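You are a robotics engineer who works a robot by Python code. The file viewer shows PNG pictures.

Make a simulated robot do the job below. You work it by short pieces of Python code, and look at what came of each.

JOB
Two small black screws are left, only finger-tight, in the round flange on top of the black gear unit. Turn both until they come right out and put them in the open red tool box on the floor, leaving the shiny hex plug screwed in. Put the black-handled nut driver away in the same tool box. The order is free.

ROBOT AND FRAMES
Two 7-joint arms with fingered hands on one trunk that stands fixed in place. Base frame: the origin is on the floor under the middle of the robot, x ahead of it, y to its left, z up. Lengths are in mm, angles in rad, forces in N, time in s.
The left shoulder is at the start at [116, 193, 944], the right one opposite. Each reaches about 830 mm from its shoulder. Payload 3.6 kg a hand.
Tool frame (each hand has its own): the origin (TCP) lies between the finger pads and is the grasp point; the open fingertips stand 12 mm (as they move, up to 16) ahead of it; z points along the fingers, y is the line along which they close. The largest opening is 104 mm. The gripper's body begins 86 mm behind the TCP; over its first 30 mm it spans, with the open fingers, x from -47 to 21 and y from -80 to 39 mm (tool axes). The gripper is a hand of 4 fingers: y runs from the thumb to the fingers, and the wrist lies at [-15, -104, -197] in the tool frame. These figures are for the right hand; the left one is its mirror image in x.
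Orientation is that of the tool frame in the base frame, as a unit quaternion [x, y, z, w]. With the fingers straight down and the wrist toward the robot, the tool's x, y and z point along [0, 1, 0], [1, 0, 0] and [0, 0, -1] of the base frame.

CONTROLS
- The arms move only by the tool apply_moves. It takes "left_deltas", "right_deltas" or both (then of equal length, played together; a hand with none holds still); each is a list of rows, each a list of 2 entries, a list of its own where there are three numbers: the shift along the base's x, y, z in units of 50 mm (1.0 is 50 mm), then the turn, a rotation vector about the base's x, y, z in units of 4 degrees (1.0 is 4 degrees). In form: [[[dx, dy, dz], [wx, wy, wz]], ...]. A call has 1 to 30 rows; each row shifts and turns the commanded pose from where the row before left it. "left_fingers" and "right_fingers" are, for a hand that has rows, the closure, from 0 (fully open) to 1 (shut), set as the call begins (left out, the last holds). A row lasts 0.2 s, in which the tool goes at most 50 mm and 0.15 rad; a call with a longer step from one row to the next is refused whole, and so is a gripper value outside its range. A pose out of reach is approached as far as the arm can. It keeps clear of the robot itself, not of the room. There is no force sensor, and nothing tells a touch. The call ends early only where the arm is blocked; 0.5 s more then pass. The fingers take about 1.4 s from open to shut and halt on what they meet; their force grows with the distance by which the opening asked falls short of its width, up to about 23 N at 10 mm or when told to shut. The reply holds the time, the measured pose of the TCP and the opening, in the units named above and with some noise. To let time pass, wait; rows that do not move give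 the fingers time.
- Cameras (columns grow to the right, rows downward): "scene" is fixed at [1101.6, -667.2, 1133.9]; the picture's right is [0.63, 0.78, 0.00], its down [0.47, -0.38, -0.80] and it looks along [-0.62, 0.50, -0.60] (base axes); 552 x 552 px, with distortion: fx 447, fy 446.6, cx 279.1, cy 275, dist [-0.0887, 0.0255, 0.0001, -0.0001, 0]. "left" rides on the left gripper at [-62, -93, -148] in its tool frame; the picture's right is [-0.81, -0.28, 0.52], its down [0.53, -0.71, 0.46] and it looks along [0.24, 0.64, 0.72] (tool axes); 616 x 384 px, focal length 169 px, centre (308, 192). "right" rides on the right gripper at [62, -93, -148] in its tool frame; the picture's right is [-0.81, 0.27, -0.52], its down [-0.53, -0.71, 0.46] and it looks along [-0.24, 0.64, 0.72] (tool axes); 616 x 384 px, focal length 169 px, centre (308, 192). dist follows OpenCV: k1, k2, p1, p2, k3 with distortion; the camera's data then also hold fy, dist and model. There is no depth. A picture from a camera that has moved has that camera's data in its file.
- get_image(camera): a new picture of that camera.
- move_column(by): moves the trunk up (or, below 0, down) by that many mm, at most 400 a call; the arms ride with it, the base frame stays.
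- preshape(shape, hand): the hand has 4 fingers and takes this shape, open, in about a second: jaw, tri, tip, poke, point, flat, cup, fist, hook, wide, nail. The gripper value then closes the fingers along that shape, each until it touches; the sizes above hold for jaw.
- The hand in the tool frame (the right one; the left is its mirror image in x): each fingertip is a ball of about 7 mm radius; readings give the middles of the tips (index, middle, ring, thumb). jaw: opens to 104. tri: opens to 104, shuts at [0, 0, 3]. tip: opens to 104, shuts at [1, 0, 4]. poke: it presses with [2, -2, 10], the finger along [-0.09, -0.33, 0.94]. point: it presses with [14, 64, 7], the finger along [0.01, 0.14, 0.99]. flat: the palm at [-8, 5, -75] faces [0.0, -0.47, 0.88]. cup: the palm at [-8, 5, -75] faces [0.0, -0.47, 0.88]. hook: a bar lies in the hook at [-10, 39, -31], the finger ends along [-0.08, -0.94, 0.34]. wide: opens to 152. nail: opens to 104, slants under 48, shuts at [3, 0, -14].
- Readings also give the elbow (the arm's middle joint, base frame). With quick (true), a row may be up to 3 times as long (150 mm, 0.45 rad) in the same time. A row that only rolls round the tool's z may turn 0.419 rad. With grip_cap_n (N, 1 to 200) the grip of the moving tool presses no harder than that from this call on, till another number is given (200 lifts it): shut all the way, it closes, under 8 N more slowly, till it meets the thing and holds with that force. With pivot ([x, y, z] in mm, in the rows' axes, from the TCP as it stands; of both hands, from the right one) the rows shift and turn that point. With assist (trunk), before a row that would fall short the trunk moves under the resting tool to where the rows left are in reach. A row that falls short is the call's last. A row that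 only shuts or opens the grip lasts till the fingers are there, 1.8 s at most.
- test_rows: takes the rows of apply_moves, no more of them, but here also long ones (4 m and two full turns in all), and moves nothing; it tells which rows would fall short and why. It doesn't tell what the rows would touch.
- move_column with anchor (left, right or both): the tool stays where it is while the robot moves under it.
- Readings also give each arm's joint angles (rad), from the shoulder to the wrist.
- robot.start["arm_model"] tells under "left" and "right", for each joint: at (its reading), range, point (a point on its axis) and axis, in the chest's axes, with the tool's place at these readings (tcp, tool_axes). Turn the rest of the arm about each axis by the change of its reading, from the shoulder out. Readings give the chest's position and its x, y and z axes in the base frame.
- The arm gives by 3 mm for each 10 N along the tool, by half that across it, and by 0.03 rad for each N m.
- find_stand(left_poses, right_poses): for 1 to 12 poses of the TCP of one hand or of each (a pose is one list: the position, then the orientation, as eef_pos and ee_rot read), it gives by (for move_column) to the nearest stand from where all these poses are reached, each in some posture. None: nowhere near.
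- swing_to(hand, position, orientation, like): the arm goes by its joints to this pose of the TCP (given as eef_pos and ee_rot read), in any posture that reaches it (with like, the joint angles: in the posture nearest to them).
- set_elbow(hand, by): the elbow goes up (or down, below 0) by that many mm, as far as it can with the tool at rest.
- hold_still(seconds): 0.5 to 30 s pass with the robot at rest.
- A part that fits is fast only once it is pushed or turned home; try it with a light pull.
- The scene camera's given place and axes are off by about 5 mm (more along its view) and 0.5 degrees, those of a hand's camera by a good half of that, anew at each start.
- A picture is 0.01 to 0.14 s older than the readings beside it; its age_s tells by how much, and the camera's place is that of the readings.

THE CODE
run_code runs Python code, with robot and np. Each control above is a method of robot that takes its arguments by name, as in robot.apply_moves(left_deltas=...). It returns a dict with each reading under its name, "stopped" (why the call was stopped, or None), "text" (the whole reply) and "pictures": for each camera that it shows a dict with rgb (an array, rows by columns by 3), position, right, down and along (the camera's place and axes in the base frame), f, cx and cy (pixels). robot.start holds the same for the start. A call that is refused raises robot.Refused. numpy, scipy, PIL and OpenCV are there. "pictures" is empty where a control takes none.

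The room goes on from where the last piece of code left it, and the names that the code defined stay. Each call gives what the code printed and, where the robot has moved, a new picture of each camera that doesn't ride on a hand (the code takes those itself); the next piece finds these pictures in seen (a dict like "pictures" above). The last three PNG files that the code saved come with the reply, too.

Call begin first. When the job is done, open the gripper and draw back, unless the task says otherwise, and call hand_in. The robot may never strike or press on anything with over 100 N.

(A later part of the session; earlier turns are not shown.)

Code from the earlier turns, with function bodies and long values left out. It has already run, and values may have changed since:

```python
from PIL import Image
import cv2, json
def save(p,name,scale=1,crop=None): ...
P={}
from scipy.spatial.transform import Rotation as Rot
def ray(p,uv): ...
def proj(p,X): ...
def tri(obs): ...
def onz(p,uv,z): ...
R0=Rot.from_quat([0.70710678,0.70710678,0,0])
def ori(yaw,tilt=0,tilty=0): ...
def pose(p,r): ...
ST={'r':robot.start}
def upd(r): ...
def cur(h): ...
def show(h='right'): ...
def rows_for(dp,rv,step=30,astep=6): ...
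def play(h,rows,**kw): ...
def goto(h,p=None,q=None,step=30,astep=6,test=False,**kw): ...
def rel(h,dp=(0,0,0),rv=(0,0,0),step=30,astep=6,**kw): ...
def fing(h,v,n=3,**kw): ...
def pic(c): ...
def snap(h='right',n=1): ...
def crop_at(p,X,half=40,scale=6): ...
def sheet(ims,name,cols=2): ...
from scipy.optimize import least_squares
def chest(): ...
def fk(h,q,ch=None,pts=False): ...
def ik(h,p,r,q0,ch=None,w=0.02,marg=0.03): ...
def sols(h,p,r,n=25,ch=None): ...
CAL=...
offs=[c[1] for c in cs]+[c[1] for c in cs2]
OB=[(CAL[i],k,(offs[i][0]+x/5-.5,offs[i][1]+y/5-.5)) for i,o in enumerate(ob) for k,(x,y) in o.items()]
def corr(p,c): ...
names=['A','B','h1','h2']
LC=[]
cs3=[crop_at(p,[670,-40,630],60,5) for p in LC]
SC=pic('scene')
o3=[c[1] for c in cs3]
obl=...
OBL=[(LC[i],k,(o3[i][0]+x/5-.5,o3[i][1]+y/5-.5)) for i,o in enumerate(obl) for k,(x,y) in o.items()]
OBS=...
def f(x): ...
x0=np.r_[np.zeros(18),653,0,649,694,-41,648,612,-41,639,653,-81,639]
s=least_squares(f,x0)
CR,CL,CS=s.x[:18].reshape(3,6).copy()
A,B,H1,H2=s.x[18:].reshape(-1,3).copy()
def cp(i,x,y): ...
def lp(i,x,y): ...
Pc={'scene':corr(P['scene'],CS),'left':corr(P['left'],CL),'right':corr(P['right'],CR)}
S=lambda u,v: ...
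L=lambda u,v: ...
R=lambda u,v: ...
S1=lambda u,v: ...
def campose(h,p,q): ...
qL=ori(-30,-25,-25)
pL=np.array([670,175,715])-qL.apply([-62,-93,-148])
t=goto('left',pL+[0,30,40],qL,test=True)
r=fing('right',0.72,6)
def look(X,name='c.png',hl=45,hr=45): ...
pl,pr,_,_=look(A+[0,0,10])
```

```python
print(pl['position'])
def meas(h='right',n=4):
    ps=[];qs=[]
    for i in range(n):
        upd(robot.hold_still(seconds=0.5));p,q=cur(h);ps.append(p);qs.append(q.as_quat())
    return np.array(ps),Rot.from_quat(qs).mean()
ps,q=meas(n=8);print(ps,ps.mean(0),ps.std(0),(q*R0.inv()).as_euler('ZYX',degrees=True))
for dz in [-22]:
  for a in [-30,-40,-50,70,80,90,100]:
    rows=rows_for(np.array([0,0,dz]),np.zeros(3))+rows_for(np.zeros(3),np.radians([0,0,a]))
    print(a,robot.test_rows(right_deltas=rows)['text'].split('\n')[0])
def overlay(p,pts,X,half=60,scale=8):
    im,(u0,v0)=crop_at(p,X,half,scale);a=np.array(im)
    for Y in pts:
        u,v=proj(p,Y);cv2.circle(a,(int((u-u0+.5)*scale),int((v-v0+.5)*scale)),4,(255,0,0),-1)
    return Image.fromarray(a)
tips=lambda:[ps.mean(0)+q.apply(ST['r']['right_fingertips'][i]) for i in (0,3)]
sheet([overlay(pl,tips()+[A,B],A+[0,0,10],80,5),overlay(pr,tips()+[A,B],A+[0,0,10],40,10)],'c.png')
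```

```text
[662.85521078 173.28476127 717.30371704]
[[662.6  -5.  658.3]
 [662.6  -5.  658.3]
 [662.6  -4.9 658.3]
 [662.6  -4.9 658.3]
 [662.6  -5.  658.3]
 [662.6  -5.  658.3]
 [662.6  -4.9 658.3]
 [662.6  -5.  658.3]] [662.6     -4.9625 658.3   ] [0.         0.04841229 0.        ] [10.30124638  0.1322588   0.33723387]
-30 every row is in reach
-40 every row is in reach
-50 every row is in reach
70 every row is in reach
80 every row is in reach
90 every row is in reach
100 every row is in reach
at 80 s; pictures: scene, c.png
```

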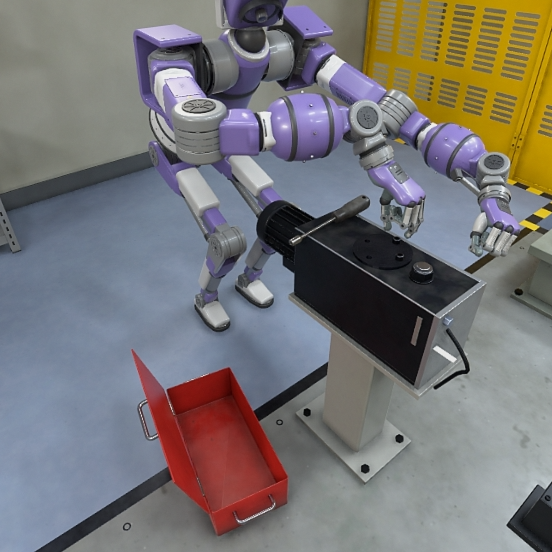

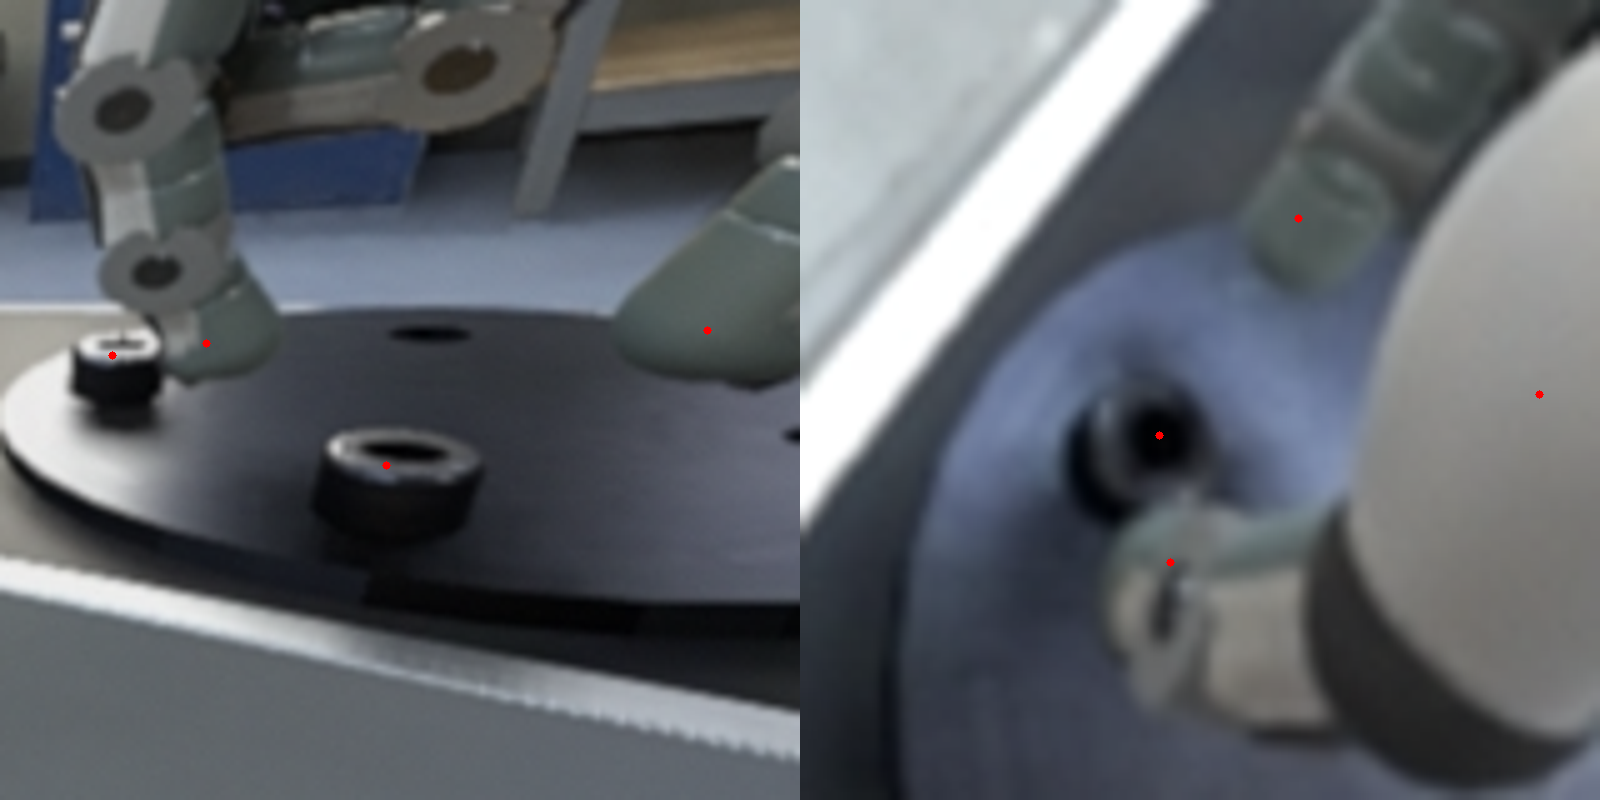

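```python
CMD={'p':cur('right')[0].copy(),'q':cur('right')[1]}
def cgo(p=None,q=None,step=10,astep=5,**kw):
    dp=np.zeros(3) if p is None else np.array(p,float)-CMD['p']
    rv=np.zeros(3) if q is None else (q*CMD['q'].inv()).as_rotvec()
    r=play('right',rows_for(dp,rv,step,astep),**kw)
    CMD['p']=CMD['p']+dp;CMD['q']=Rot.from_rotvec(rv)*CMD['q']
    return r
def err(tag=''):
    p,q=cur('right');r=ST['r'];e=np.degrees((q*CMD['q'].inv()).as_rotvec())
    print(tag,'t',r['time'],'p',p,'dp',(p-CMD['p']).round(1),'yaw',round((q*R0.inv()).as_euler('ZYX',degrees=True)[0],1),'dr',e.round(1),'w',r['right_grip_width'],'j',np.round(r['right_joint angles'],2),r['trunk travel left (down, up)'][0],r['chest position'])
for y in [-20,10,40,70,100,70,40,10,-20]:
    cgo([A[0],A[1],658],ori(y));err()
    upd(robot.hold_still(seconds=0.5));err('   ')
```

```text
t 81.9 p [661.2  -6.  661. ] dp [-0.6 -0.3  3. ] yaw -20.4 dr [-0.2  0.3 -0.4] w 29.4 j [ 2.24  0.27 -1.53  1.52  0.83 -1.6   1.59] -125.0 [117.9, -1.1, 901.7]
    t 82.4 p [661.1  -6.1 661.1] dp [-0.7 -0.4  3.1] yaw -20.2 dr [-0.2  0.1 -0.2] w 29.4 j [ 2.24  0.27 -1.53  1.52  0.83 -1.6   1.59] -125.0 [117.8, -1.1, 901.7]
 t 84.0 p [661.3  -6.1 660.8] dp [-0.5 -0.4  2.8] yaw 9.8 dr [-0.4 -0.1 -0.2] w 29.4 j [ 2.23  0.42 -1.53  1.62  0.91 -1.26  1.11] -125.0 [117.9, -1.1, 901.5]
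    t 84.5 p [661.4  -6.3 660.7] dp [-0.4 -0.6  2.7] yaw 9.8 dr [-0.2  0.1 -0.2] w 29.4 j [ 2.23  0.42 -1.53  1.62  0.91 -1.26  1.11] -125.0 [117.9, -1.1, 901.5]
 t 86.3 p [660.7  -7.1 659.6] dp [-1.1 -1.4  1.6] yaw 39.6 dr [-0.3 -0.1 -0.4] w 29.4 j [ 2.22  0.5  -1.5   1.54  1.22 -0.98  0.41] -125.0 [117.8, -1.2, 902.0]
    t 86.8 p [660.6  -6.8 659.8] dp [-1.2 -1.1  1.8] yaw 39.7 dr [-0.4 -0.2 -0.3] w 29.4 j [ 2.22  0.5  -1.5   1.54  1.22 -0.98  0.42] -125.0 [117.7, -1.1, 902.0]
 t 88.4 p [661.4  -6.1 660.1] dp [-0.4 -0.4  2.1] yaw 70.1 dr [ 0.1 -0.   0.1] w 29.4 j [ 2.17  0.44 -1.38  1.28  1.67 -1.04 -0.47] -125.0 [117.8, -1.1, 901.9]
    t 88.9 p [661.5  -7.6 659.4] dp [-0.3 -1.9  1.4] yaw 70.0 dr [ 0.1 -0.  -0. ] w 29.4 j [ 2.17  0.44 -1.38  1.29  1.66 -1.04 -0.46] -125.0 [117.8, -1.1, 901.9]
 t 90.5 p [661.5  -6.  660.1] dp [-0.3 -0.3  2.1] yaw 100.0 dr [ 0.5 -0.2 -0. ] w 29.4 j [ 2.17  0.25 -1.3   0.87  1.9  -1.38 -1.2 ] -125.0 [117.8, -1.2, 901.9]
    t 91.0 p [661.5  -6.1 659.6] dp [-0.3 -0.4  1.6] yaw 100.0 dr [ 0.4 -0.2 -0. ] w 29.4 j [ 2.17  0.25 -1.3   0.87  1.9  -1.38 -1.19] -125.0 [117.8, -1.1, 901.9]
 t 92.5 p [660.2  -6.1 660.1] dp [-1.6 -0.4  2.1] yaw 69.9 dr [ 0.2 -0.4 -0.1] w 29.4 j [ 2.17  0.45 -1.39  1.3   1.66 -1.03 -0.46] -125.0 [117.9, -1.1, 901.4]
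    t 93.0 p [660.1  -6.3 660. ] dp [-1.7 -0.6  2. ] yaw 70.0 dr [ 0.3 -0.4 -0. ] w 29.4 j [ 2.17  0.45 -1.39  1.3   1.67 -1.03 -0.46] -125.0 [117.9, -1.1, 901.4]
 t 94.8 p [661.7  -5.1 660.7] dp [-0.1  0.6  2.7] yaw 39.8 dr [ 0.2 -0.1 -0.2] w 29.4 j [ 2.23  0.5  -1.51  1.54  1.23 -0.96  0.42] -125.0 [117.5, 0.0, 902.1]
    t 95.3 p [661.6  -5.3 660.4] dp [-0.2  0.4  2.4] yaw 39.9 dr [ 0.2 -0.2 -0.1] w 29.4 j [ 2.23  0.5  -1.51  1.54  1.23 -0.96  0.41] -125.0 [117.5, -0.1, 902.1]
 t 97.0 p [661.5  -5.1 660.8] dp [-0.3  0.6  2.8] yaw 9.8 dr [-0.1 -0.2 -0.2] w 29.4 j [ 2.24  0.42 -1.55  1.61  0.91 -1.24  1.12] -125.0 [117.0, 0.2, 902.8]
    t 97.5 p [661.5  -5.2 660.8] dp [-0.3  0.5  2.8] yaw 10.0 dr [-0.1 -0.2 -0. ] w 29.4 j [ 2.24  0.42 -1.55  1.61  0.92 -1.24  1.12] -125.0 [117.0, 0.2, 902.8]
 t 99.2 p [661.8  -6.6 661.1] dp [ 0.  -0.9  3.1] yaw -20.4 dr [-0.5 -0.1 -0.4] w 29.4 j [ 2.26  0.27 -1.57  1.52  0.85 -1.58  1.61] -125.0 [117.0, 0.9, 902.4]
    t 99.7 p [661.6  -6.4 660.9] dp [-0.2 -0.7  2.9] yaw -20.1 dr [-0.4 -0.2 -0.1] w 29.4 j [ 2.26  0.27 -1.57  1.52  0.85 -1.58  1.61] -125.0 [116.8, 1.0, 902.5]
at 100 s; pictures: scene
```

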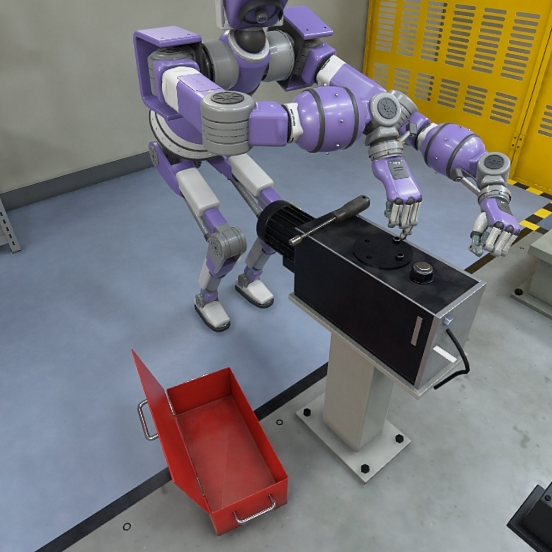

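```python
CMD['p']=CMD['p']+np.array([-0.5,-0.4,2.3])
cgo([A[0],A[1],644],ori(-20),step=5);err()
cgo([A[0],A[1],637],ori(-20),step=2);upd(robot.hold_still(seconds=0.5));err()
def look(X,name='c.png',hl=80,hr=40,dots=True):
    pl=corr(pic('left'),CL);pr=corr(pic('right'),CR);p,q=cur('right')
    pts=[p+q.apply(ST['r']['right_fingertips'][i]) for i in (0,3)] if dots else []
    ims=[overlay(pl,pts,X,hl,400//hl),overlay(pr,pts,X,hr,400//hr)]
    if name: sheet(ims,name)
    return ims,pl,pr
_=look(A)
```

```text
t 100.7 p [661.8  -6.4 644.1] dp [ 0.  -0.7  0.1] yaw -20.1 dr [-0.4 -0.2 -0.1] w 29.4 j [ 2.23  0.26 -1.58  1.51  0.83 -1.56  1.61] -125.0 [116.9, 1.0, 902.5]
 t 102.3 p [661.9  -5.8 636.8] dp [ 0.1 -0.1 -0.2] yaw -20.1 dr [-0.4 -0.3 -0.1] w 29.8 j [ 2.22  0.26 -1.59  1.5   0.81 -1.55  1.62] -125.0 [116.5, 1.0, 902.5]
at 102 s; pictures: scene, c.png
```

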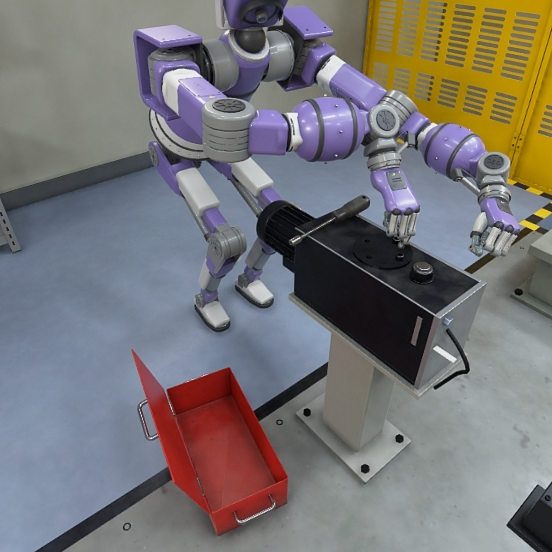

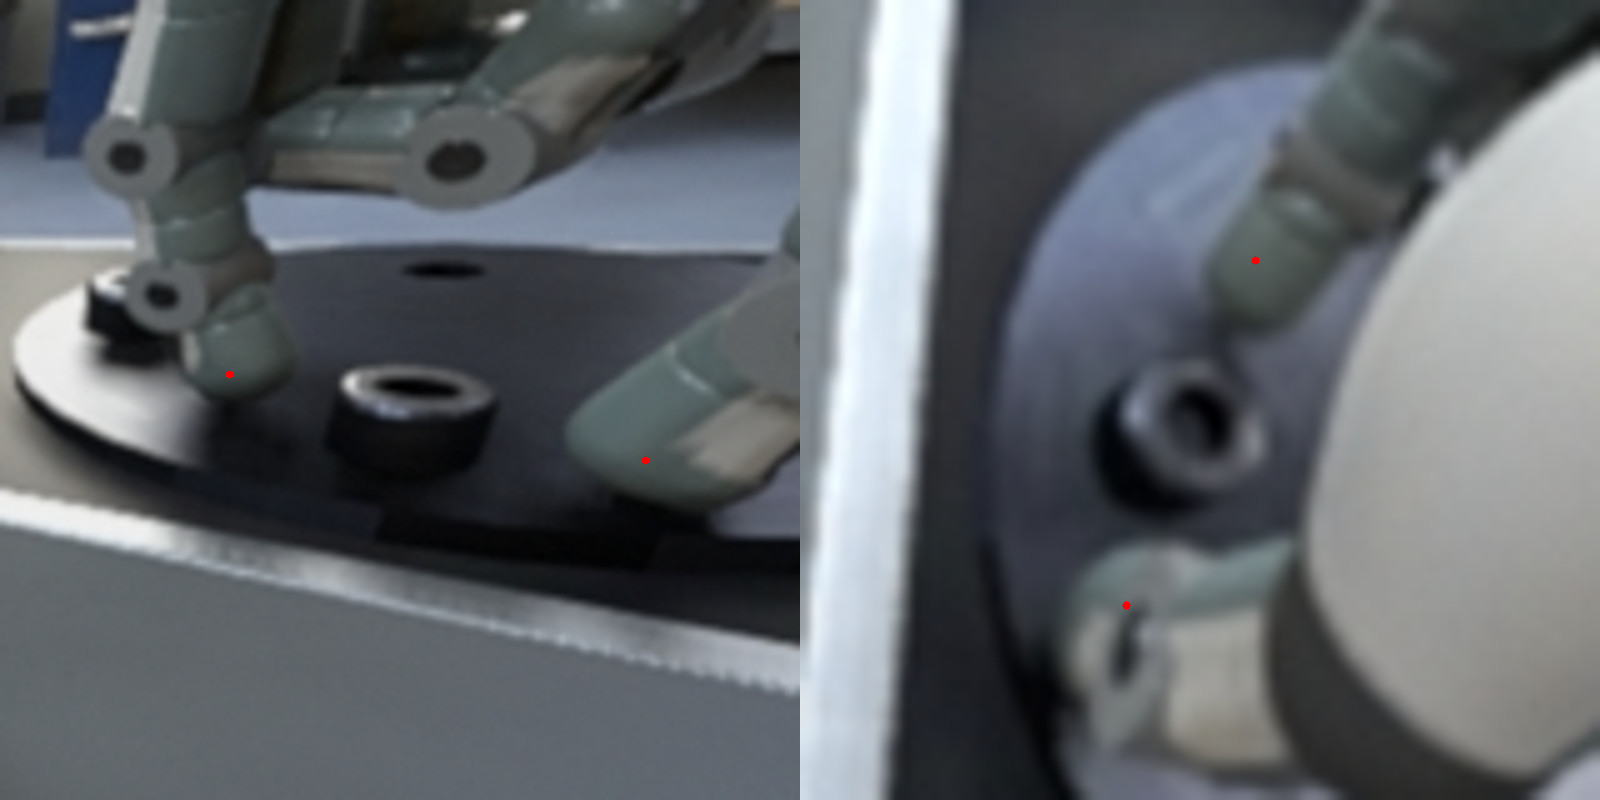

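```python
print(ST['r']['right_fingertips'])
r=fing('right',1.0,6,grip_cap_n=12);err();print(r['right_fingertips'])
_=look(A)
```

```text
[[-0.3, 21.2, 4.2], [-8.7, -3.5, -46.9], [-24.6, -6.3, -55.1], [0.7, -23.1, 3.2]]
 t 104.0 p [662.1  -6.7 637.5] dp [ 0.3 -1.   0.5] yaw -20.2 dr [-0.3 -0.2 -0.2] w 14.0 j [ 2.22  0.26 -1.58  1.5   0.82 -1.54  1.62] -125.0 [116.7, 0.9, 902.5]
[[1.1, 11.0, 3.6], [-8.7, -2.7, -52.2], [-25.7, -7.5, -60.7], [-0.1, -14.5, 1.8]]
at 104 s; pictures: scene, c.png
```

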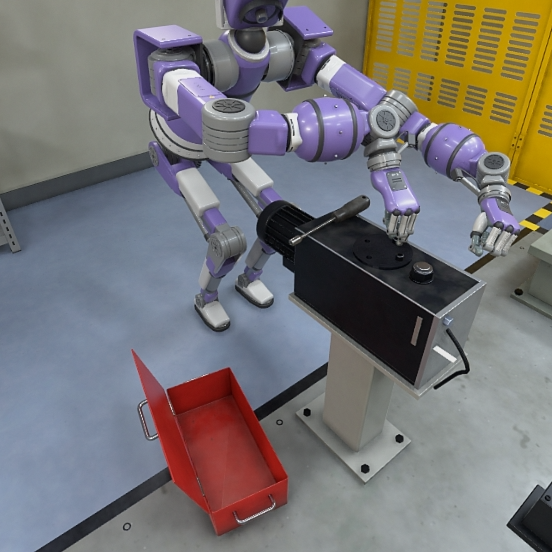

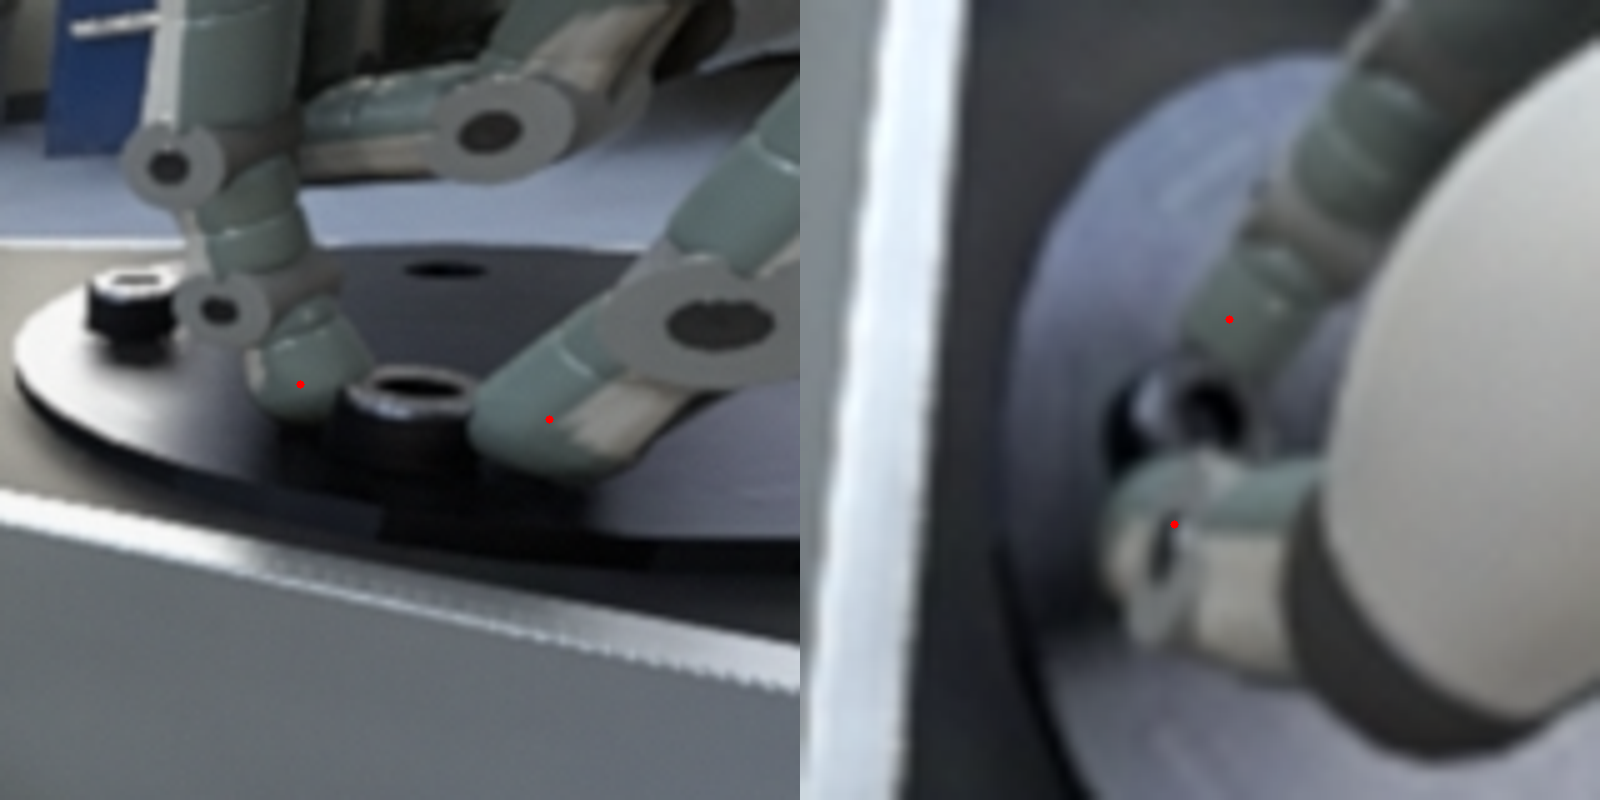

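```python
fing('right',0.76,4);err()
cgo([A[0],A[1],635],ori(-20),step=2);err();print(ST['r']['right_fingertips'])
r=fing('right',1.0,6,grip_cap_n=15);err();print(r['right_fingertips'])
ims=look(A,None)[0]
for y in [10,40,70,100]:
    r=cgo(None,ori(y));err();print(r['right_fingertips'][0],r['right_fingertips'][3])
    if y in(40,100): ims+=look(A,None)[0]
sheet([i.resize((500,500)) for i in ims],'c.png')
```

```text
t 106.1 p [661.8  -5.1 637.9] dp [0.  0.6 0.9] yaw -20.1 dr [-0.  -0.  -0.1] w 22.2 j [ 2.22  0.26 -1.58  1.5   0.82 -1.54  1.62] -125.0 [116.5, 1.0, 902.6]
 t 106.8 p [661.5  -5.4 638.1] dp [-0.3  0.3  3.1] yaw -20.1 dr [-0.1 -0.3 -0.1] w 26.8 j [ 2.22  0.27 -1.58  1.51  0.81 -1.54  1.62] -125.0 [116.9, -0.4, 902.0]
[[0.3, 20.8, 4.3], [-8.0, -4.0, -46.7], [-25.0, -6.6, -55.0], [-0.3, -23.6, 2.7]]
 t 113.3 p [662.3  -7.4 639.1] dp [ 0.5 -1.7  4.1] yaw -20.2 dr [-0.2 -0.4 -0.2] w 26.9 j [ 2.22  0.26 -1.58  1.5   0.81 -1.54  1.62] -125.0 [117.0, -0.4, 901.9]
[[0.6, 19.7, 3.8], [-8.0, -4.0, -46.7], [-25.0, -6.6, -55.0], [0.0, -21.9, 3.0]]
 t 115.4 p [661.5  -4.4 638.2] dp [-0.3  1.3  3.2] yaw 9.7 dr [ 0.1 -0.4 -0.3] w 25.8 j [ 2.22  0.42 -1.59  1.61  0.88 -1.2   1.15] -125.0 [116.7, -0.1, 899.6]
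[0.0, 20.0, 3.2] [-0.1, -19.8, 3.3]
 t 117.0 p [661.   -4.6 638.2] dp [-0.8  1.1  3.2] yaw 39.8 dr [ 0.3 -0.4 -0.2] w 26.1 j [ 2.22  0.5  -1.57  1.53  1.21 -0.9   0.44] -125.0 [116.3, -0.6, 903.1]
[0.0, 20.0, 3.2] [-1.3, -20.8, 3.4]
 t 118.7 p [660.9  -4.5 638.3] dp [-0.9  1.2  3.3] yaw 69.7 dr [-0.  -0.1 -0.3] w 26.4 j [ 2.16  0.44 -1.46  1.28  1.69 -0.97 -0.48] -125.0 [116.3, -0.5, 902.8]
[-0.1, 20.1, 3.9] [-0.1, -19.8, 1.7]
 t 120.3 p [661.6  -5.6 637.3] dp [-0.2  0.1  2.3] yaw 99.3 dr [ 0.1  0.1 -0.7] w 24.4 j [ 2.16  0.25 -1.36  0.85  1.94 -1.33 -1.22] -125.0 [116.5, 1.4, 900.4]
[-0.1, 20.1, 3.9] [-0.1, -20.0, 2.9]
at 120 s; pictures: scene, c.png
```

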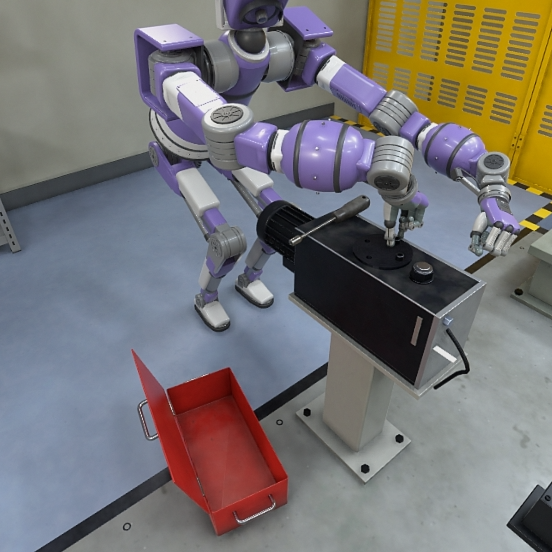

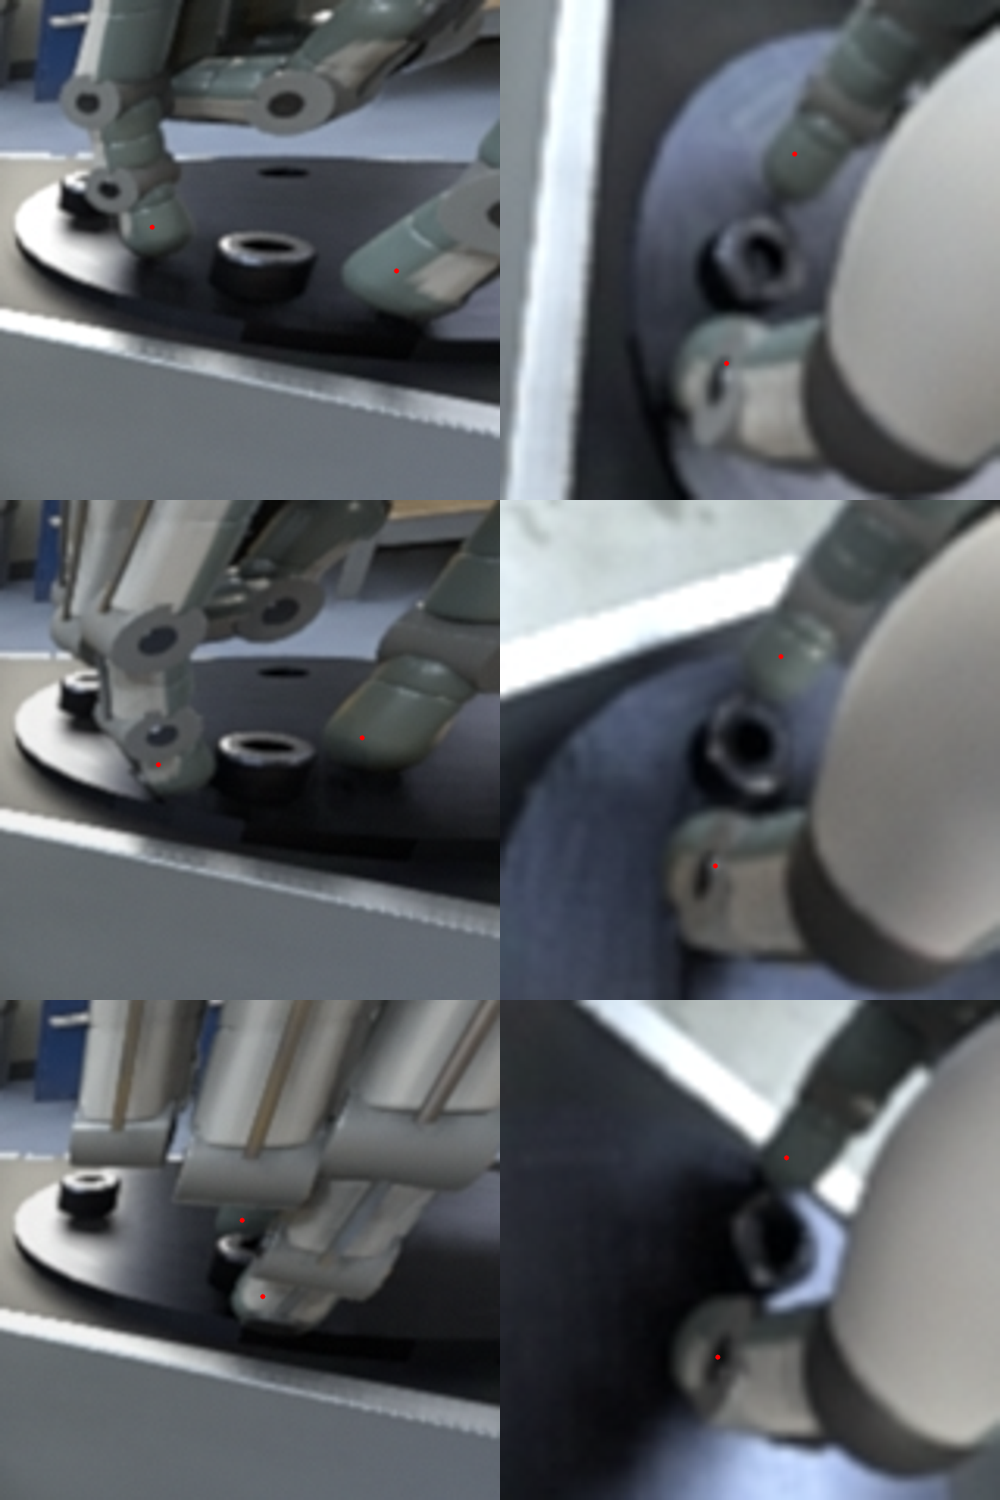

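```python
cgo([A[0],A[1],640],None,step=3,right_fingers=0.75);err()
cgo(None,ori(-20),astep=7);err()
cgo([A[0],A[1],637.7],None,step=2);err()
r=fing('right',1.0,6,grip_cap_n=15);err();print(r['right_fingertips'])
ims=look(A,None)[0]
if 10<r['right_grip_width']<16:
  for y in [10,40,70,100]:
    r=cgo(None,ori(y));err();print(r['right_fingertips'][0],r['right_fingertips'][3])
    if y in(40,100): ims+=look(A,None)[0]
sheet([i.resize((500,500)) for i in ims],'c.png')
```

```text
t 123.3 p [661.1  -5.9 639.2] dp [-0.7 -0.2 -0.8] yaw 99.4 dr [ 0.1  0.  -0.6] w 24.4 j [ 2.16  0.25 -1.36  0.86  1.93 -1.33 -1.22] -125.0 [117.8, 0.3, 900.8]
 t 127.3 p [662.   -5.2 638.2] dp [ 0.2  0.5 -1.8] yaw -20.4 dr [-0.1 -0.3 -0.4] w 23.6 j [ 2.26  0.26 -1.64  1.51  0.86 -1.52  1.65] -125.0 [117.6, 0.3, 901.3]
 t 127.8 p [662.4  -6.5 638.7] dp [ 0.6 -0.8  1. ] yaw -20.2 dr [-0.  -0.2 -0.2] w 23.6 j [ 2.26  0.26 -1.64  1.51  0.85 -1.52  1.65] -125.0 [117.5, 0.3, 901.3]
 t 130.0 p [662.2  -6.9 638.5] dp [ 0.4 -1.2  0.8] yaw -20.1 dr [-0.2 -0.4 -0.1] w 8.0 j [ 2.26  0.26 -1.64  1.51  0.85 -1.52  1.65] -125.0 [117.4, 0.2, 901.3]
[[2.3, 10.6, 4.1], [-7.2, -2.4, -58.3], [-24.6, -5.7, -65.5], [-0.3, -13.1, 3.3]]
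at 130 s; pictures: scene, c.png
```

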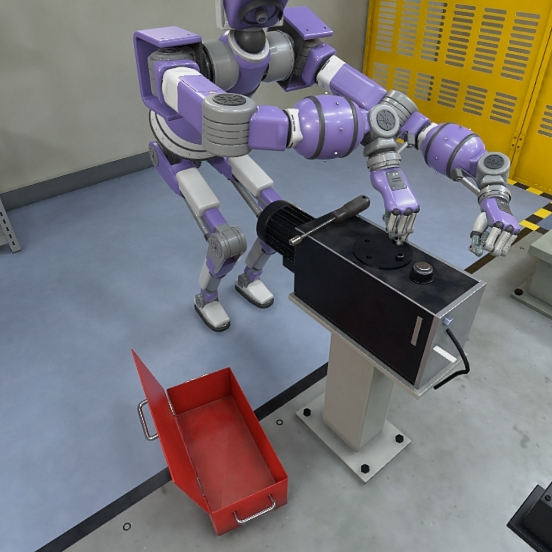

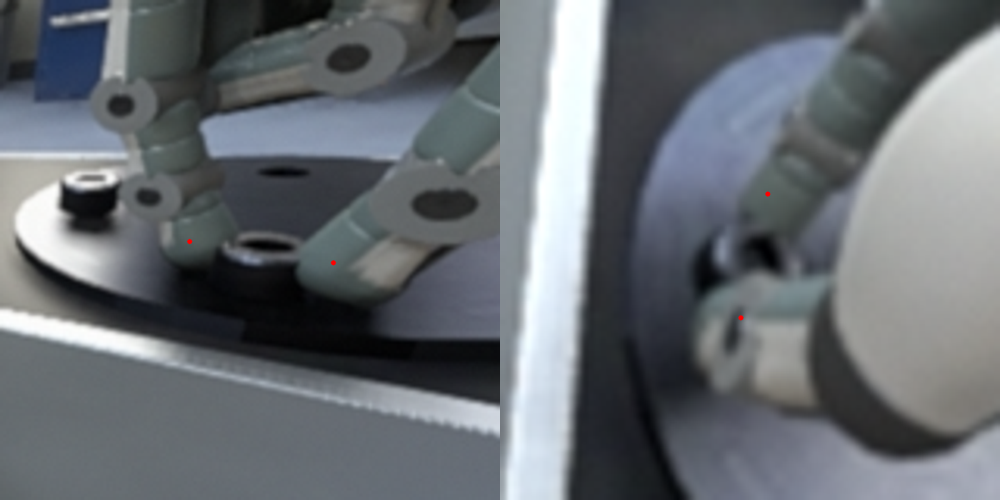

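```python
ims=[]
for y in [10,40,70,100]:
    r=cgo(None,ori(y));err();print(r['right_fingertips'][0],r['right_fingertips'][3])
    if y in(10,40,100): ims+=look(A,None)[0]
sheet([i.resize((500,500)) for i in ims],'c.png')
```

```text
t 131.6 p [663.   -8.2 638.2] dp [ 1.2 -2.5  0.5] yaw 9.0 dr [-0.4 -0.3 -1. ] w 7.8 j [ 2.26  0.42 -1.64  1.6   0.9  -1.18  1.18] -125.0 [117.8, -1.1, 903.3]
[0.5, 11.5, 3.8] [2.2, -13.0, 2.6]
 t 133.4 p [667.2  -8.4 637.6] dp [ 5.4 -2.7 -0.1] yaw 39.3 dr [-0.  -0.9 -0.7] w 5.0 j [ 2.26  0.5  -1.62  1.52  1.23 -0.87  0.45] -125.0 [118.5, -0.8, 900.5]
[0.9, 8.7, 4.3] [-4.8, 4.1, -3.5]
 t 135.1 p [667.3  -3.7 639.6] dp [5.5 2.  1.9] yaw 69.5 dr [ 0.5 -0.6 -0.5] w 4.9 j [ 2.19  0.44 -1.49  1.26  1.73 -0.95 -0.5 ] -125.0 [118.6, -0.4, 900.8]
[1.0, 10.3, 4.6] [-5.4, 4.7, -3.3]
 t 136.7 p [664.7  -1.  640.1] dp [2.9 4.7 2.4] yaw 99.3 dr [ 0.8 -0.7 -0.7] w 3.5 j [ 2.16  0.24 -1.35  0.84  1.93 -1.32 -1.23] -125.0 [117.5, 0.8, 901.7]
[0.3, 8.7, 3.9] [-7.3, 3.7, -3.0]
at 137 s; pictures: scene, c.png
```

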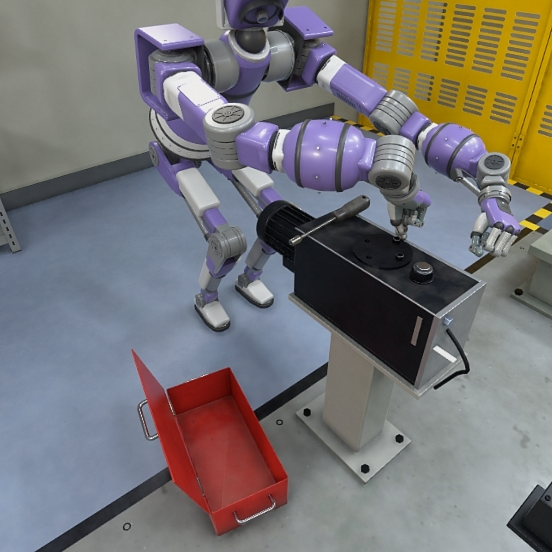

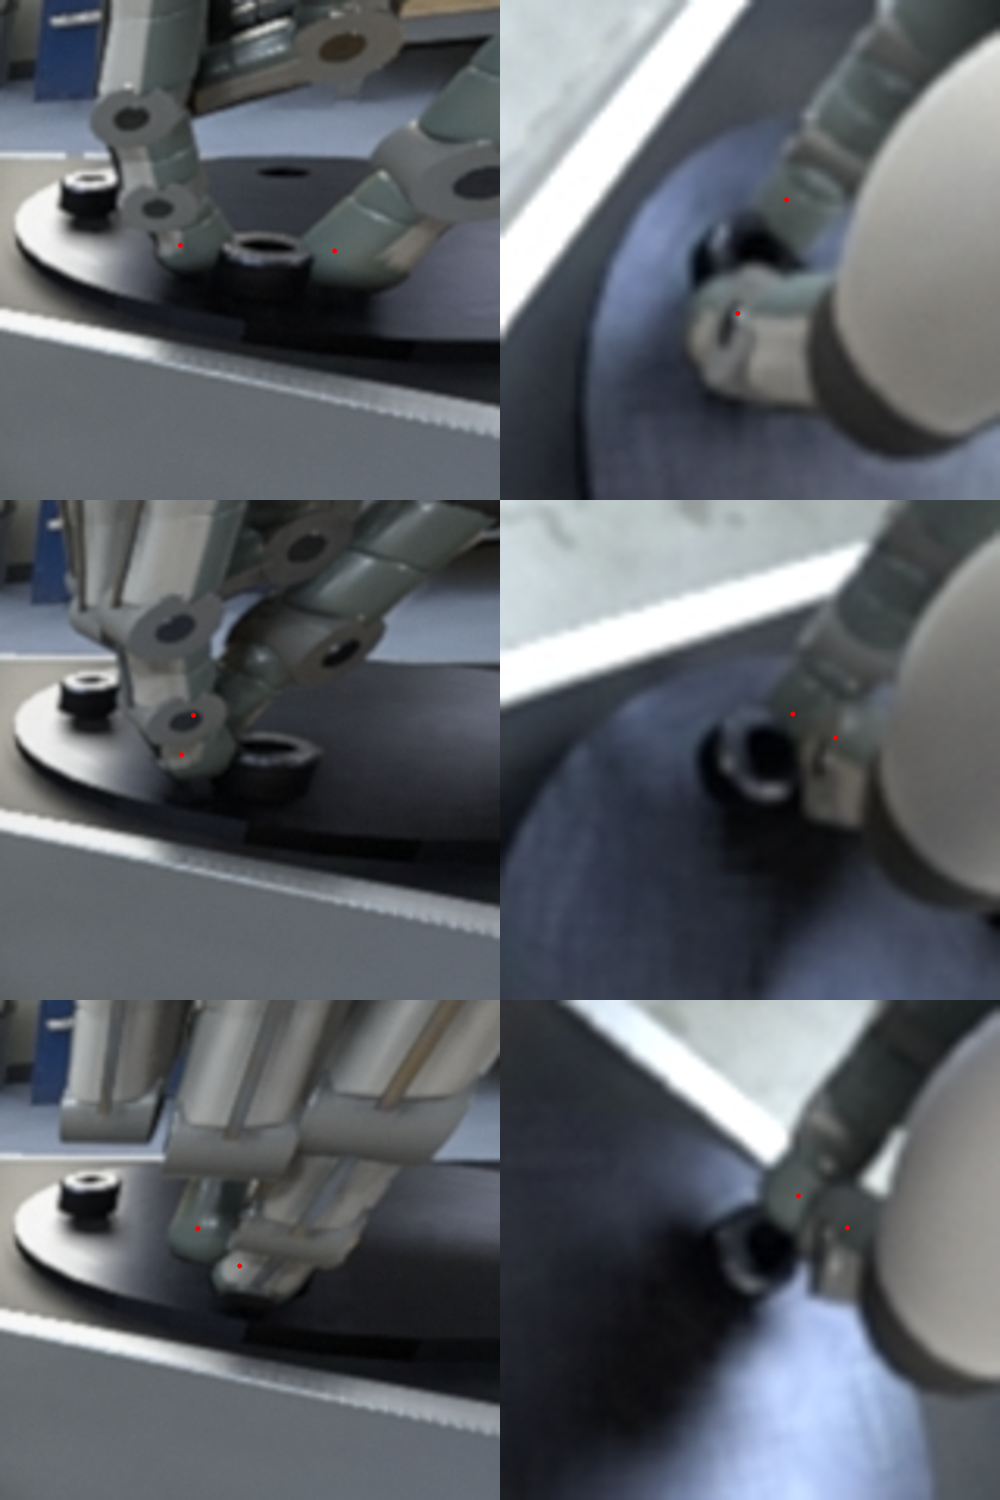

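```python
fing('right',0.72,4);err()
cgo([A[0],A[1],680],None,step=8);err()
cgo(None,ori(10),astep=7);err()
r=upd(robot.preshape(shape='tri',hand='right'));print(r['right_fingertips'],r['right_grip_width'])
ims=[]
for v in [0.72,0.87]:
    r=fing('right',v,6);print(v,r['right_fingertips'],r['right_grip_width'])
    ims+=look(A+[0,0,28],None,hl=100,hr=50)[0]
sheet([i.resize((700,700)) for i in ims],'c.png')
```

```text
t 138.6 p [662.2  -6.4 638.7] dp [ 0.4 -0.7  1. ] yaw 99.6 dr [-0.1 -0.  -0.4] w 29.3 j [ 2.15  0.25 -1.36  0.86  1.93 -1.33 -1.22] -125.0 [117.0, -0.3, 902.2]
 t 140.3 p [662.7  -6.1 679. ] dp [ 0.9 -0.4 -1. ] yaw 99.5 dr [ 0.2 -0.2 -0.5] w 31.7 j [ 2.23  0.26 -1.37  0.88  1.98 -1.37 -1.18] -125.0 [117.4, -0.2, 901.9]
 t 143.2 p [662.3  -6.  679.8] dp [ 0.5 -0.3 -0.2] yaw 9.7 dr [ 0.3 -0.1 -0.3] w 31.7 j [ 2.42  0.42 -1.71  1.62  1.04 -1.16  1.18] -125.0 [116.8, 1.0, 901.1]
[[8.0, 57.1, 2.5], [-9.4, 53.2, 4.2], [-25.0, -6.8, -54.9], [0.0, -59.6, 1.9]] 100.9
0.72 [[9.9, 22.6, 4.1], [-8.4, 22.8, 4.1], [-25.0, -6.8, -54.9], [-0.3, -23.2, 2.8]] 30.0
0.87 [[9.6, 13.1, 4.3], [-9.4, 13.9, 3.7], [-25.0, -6.8, -54.9], [0.3, -16.3, 2.6]] 12.1
at 149 s; pictures: scene, c.png
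```

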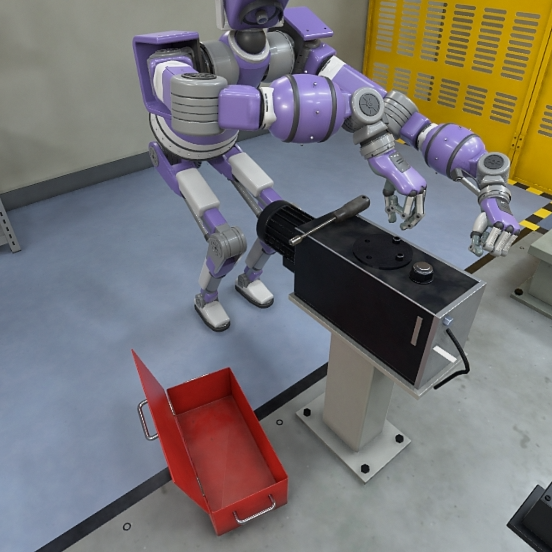

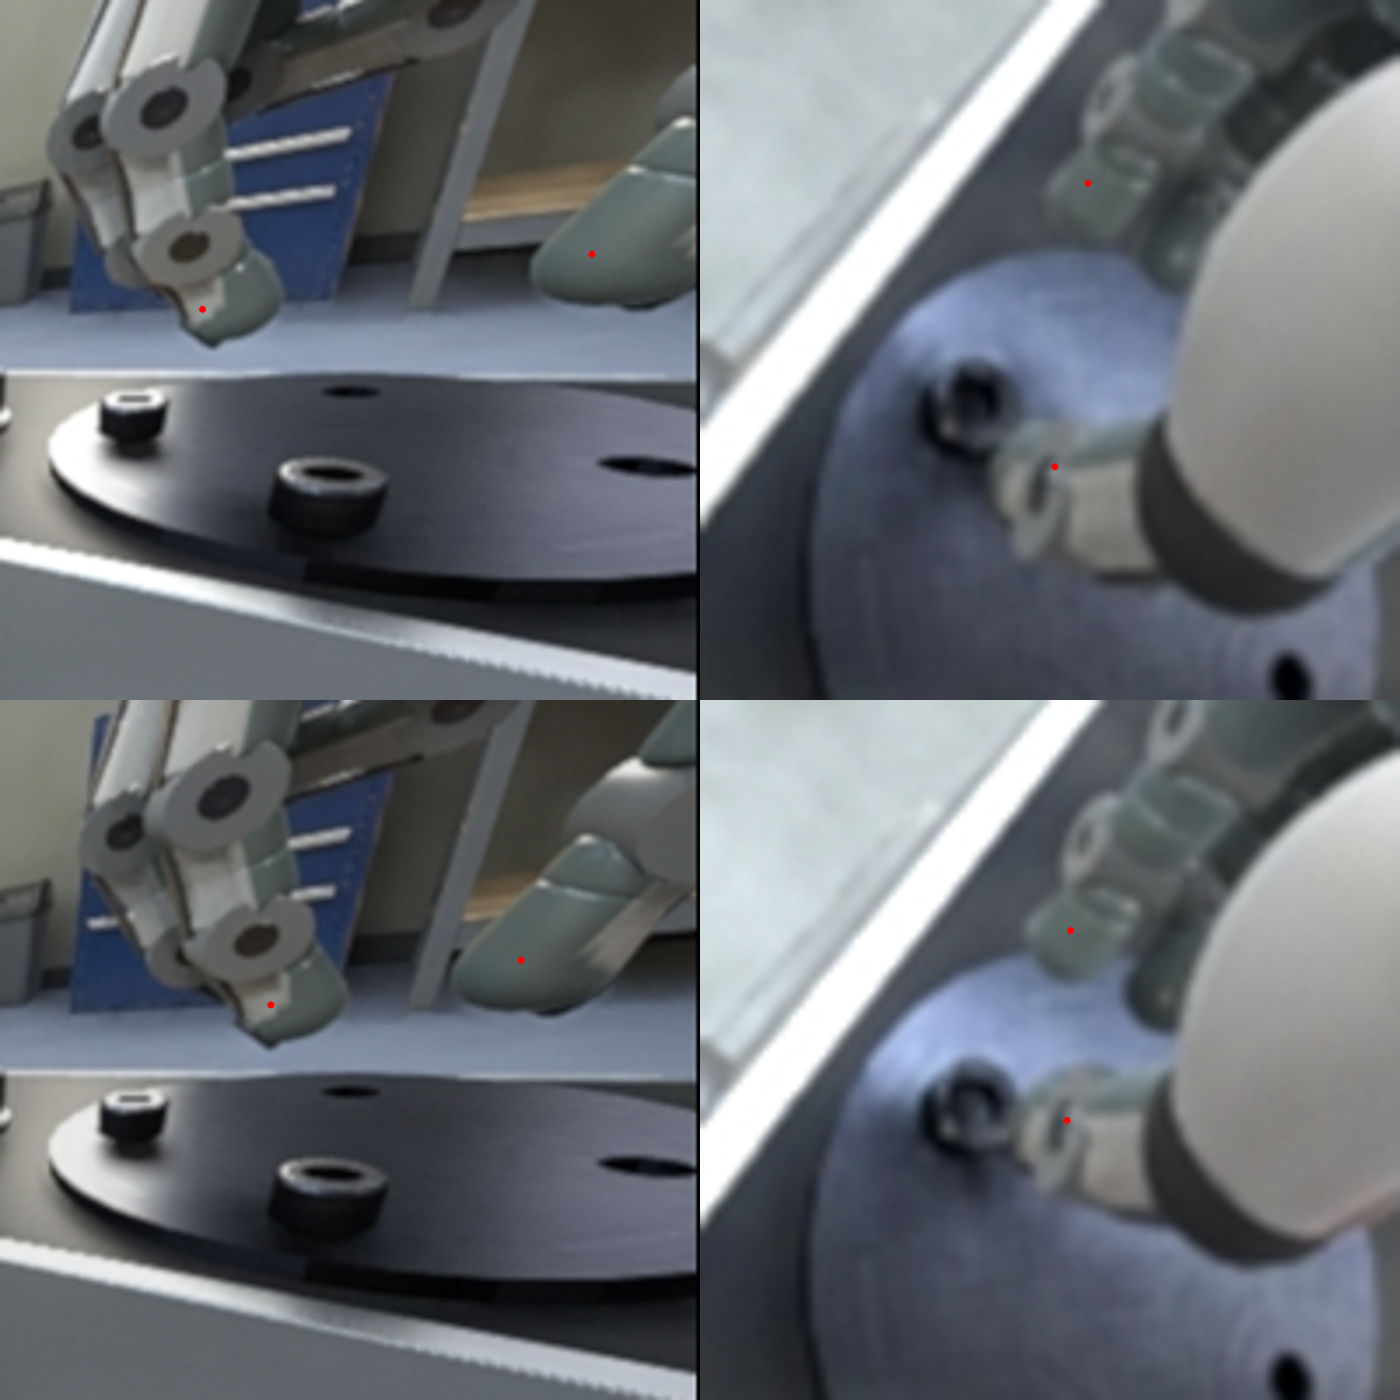

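```python
REF0=pl
REF1=corr(pic('left'),CL)
fing('right',0.74,4)
cgo([A[0],A[1],650],ori(-20),step=8);err()
cgo([A[0],A[1],638.3],None,step=3);err()
ims=look(A,None)[0]
r=fing('right',1.0,6,grip_cap_n=15);err();print(r['right_fingertips'])
ims+=look(A,None)[0]
sheet([i.resize((700,700)) for i in ims],'c.png')
```

```text
t 151.9 p [660.9  -5.7 648. ] dp [-0.9  0.  -2. ] yaw -20.1 dr [ 0.   0.  -0.1] w 24.9 j [ 2.36  0.26 -1.74  1.51  0.95 -1.46  1.69] -125.0 [116.5, -1.1, 902.1]
 t 153.0 p [660.2  -6.  638.6] dp [-1.6 -0.3  0.3] yaw -20.1 dr [-0.3 -0.  -0.1] w 24.9 j [ 2.34  0.26 -1.74  1.51  0.93 -1.46  1.7 ] -125.0 [116.5, -1.1, 902.1]
 t 154.8 p [660.1  -6.4 638.5] dp [-1.7 -0.7  0.2] yaw -20.2 dr [-0.2 -0.1 -0.2] w 6.5 j [ 2.34  0.26 -1.74  1.51  0.93 -1.46  1.7 ] -125.0 [116.3, -1.2, 902.1]
[[8.4, 10.1, 3.7], [-8.9, 7.7, 2.2], [-25.6, -7.2, -62.3], [0.8, -12.5, 2.7]]
at 155 s; pictures: scene, c.png
```

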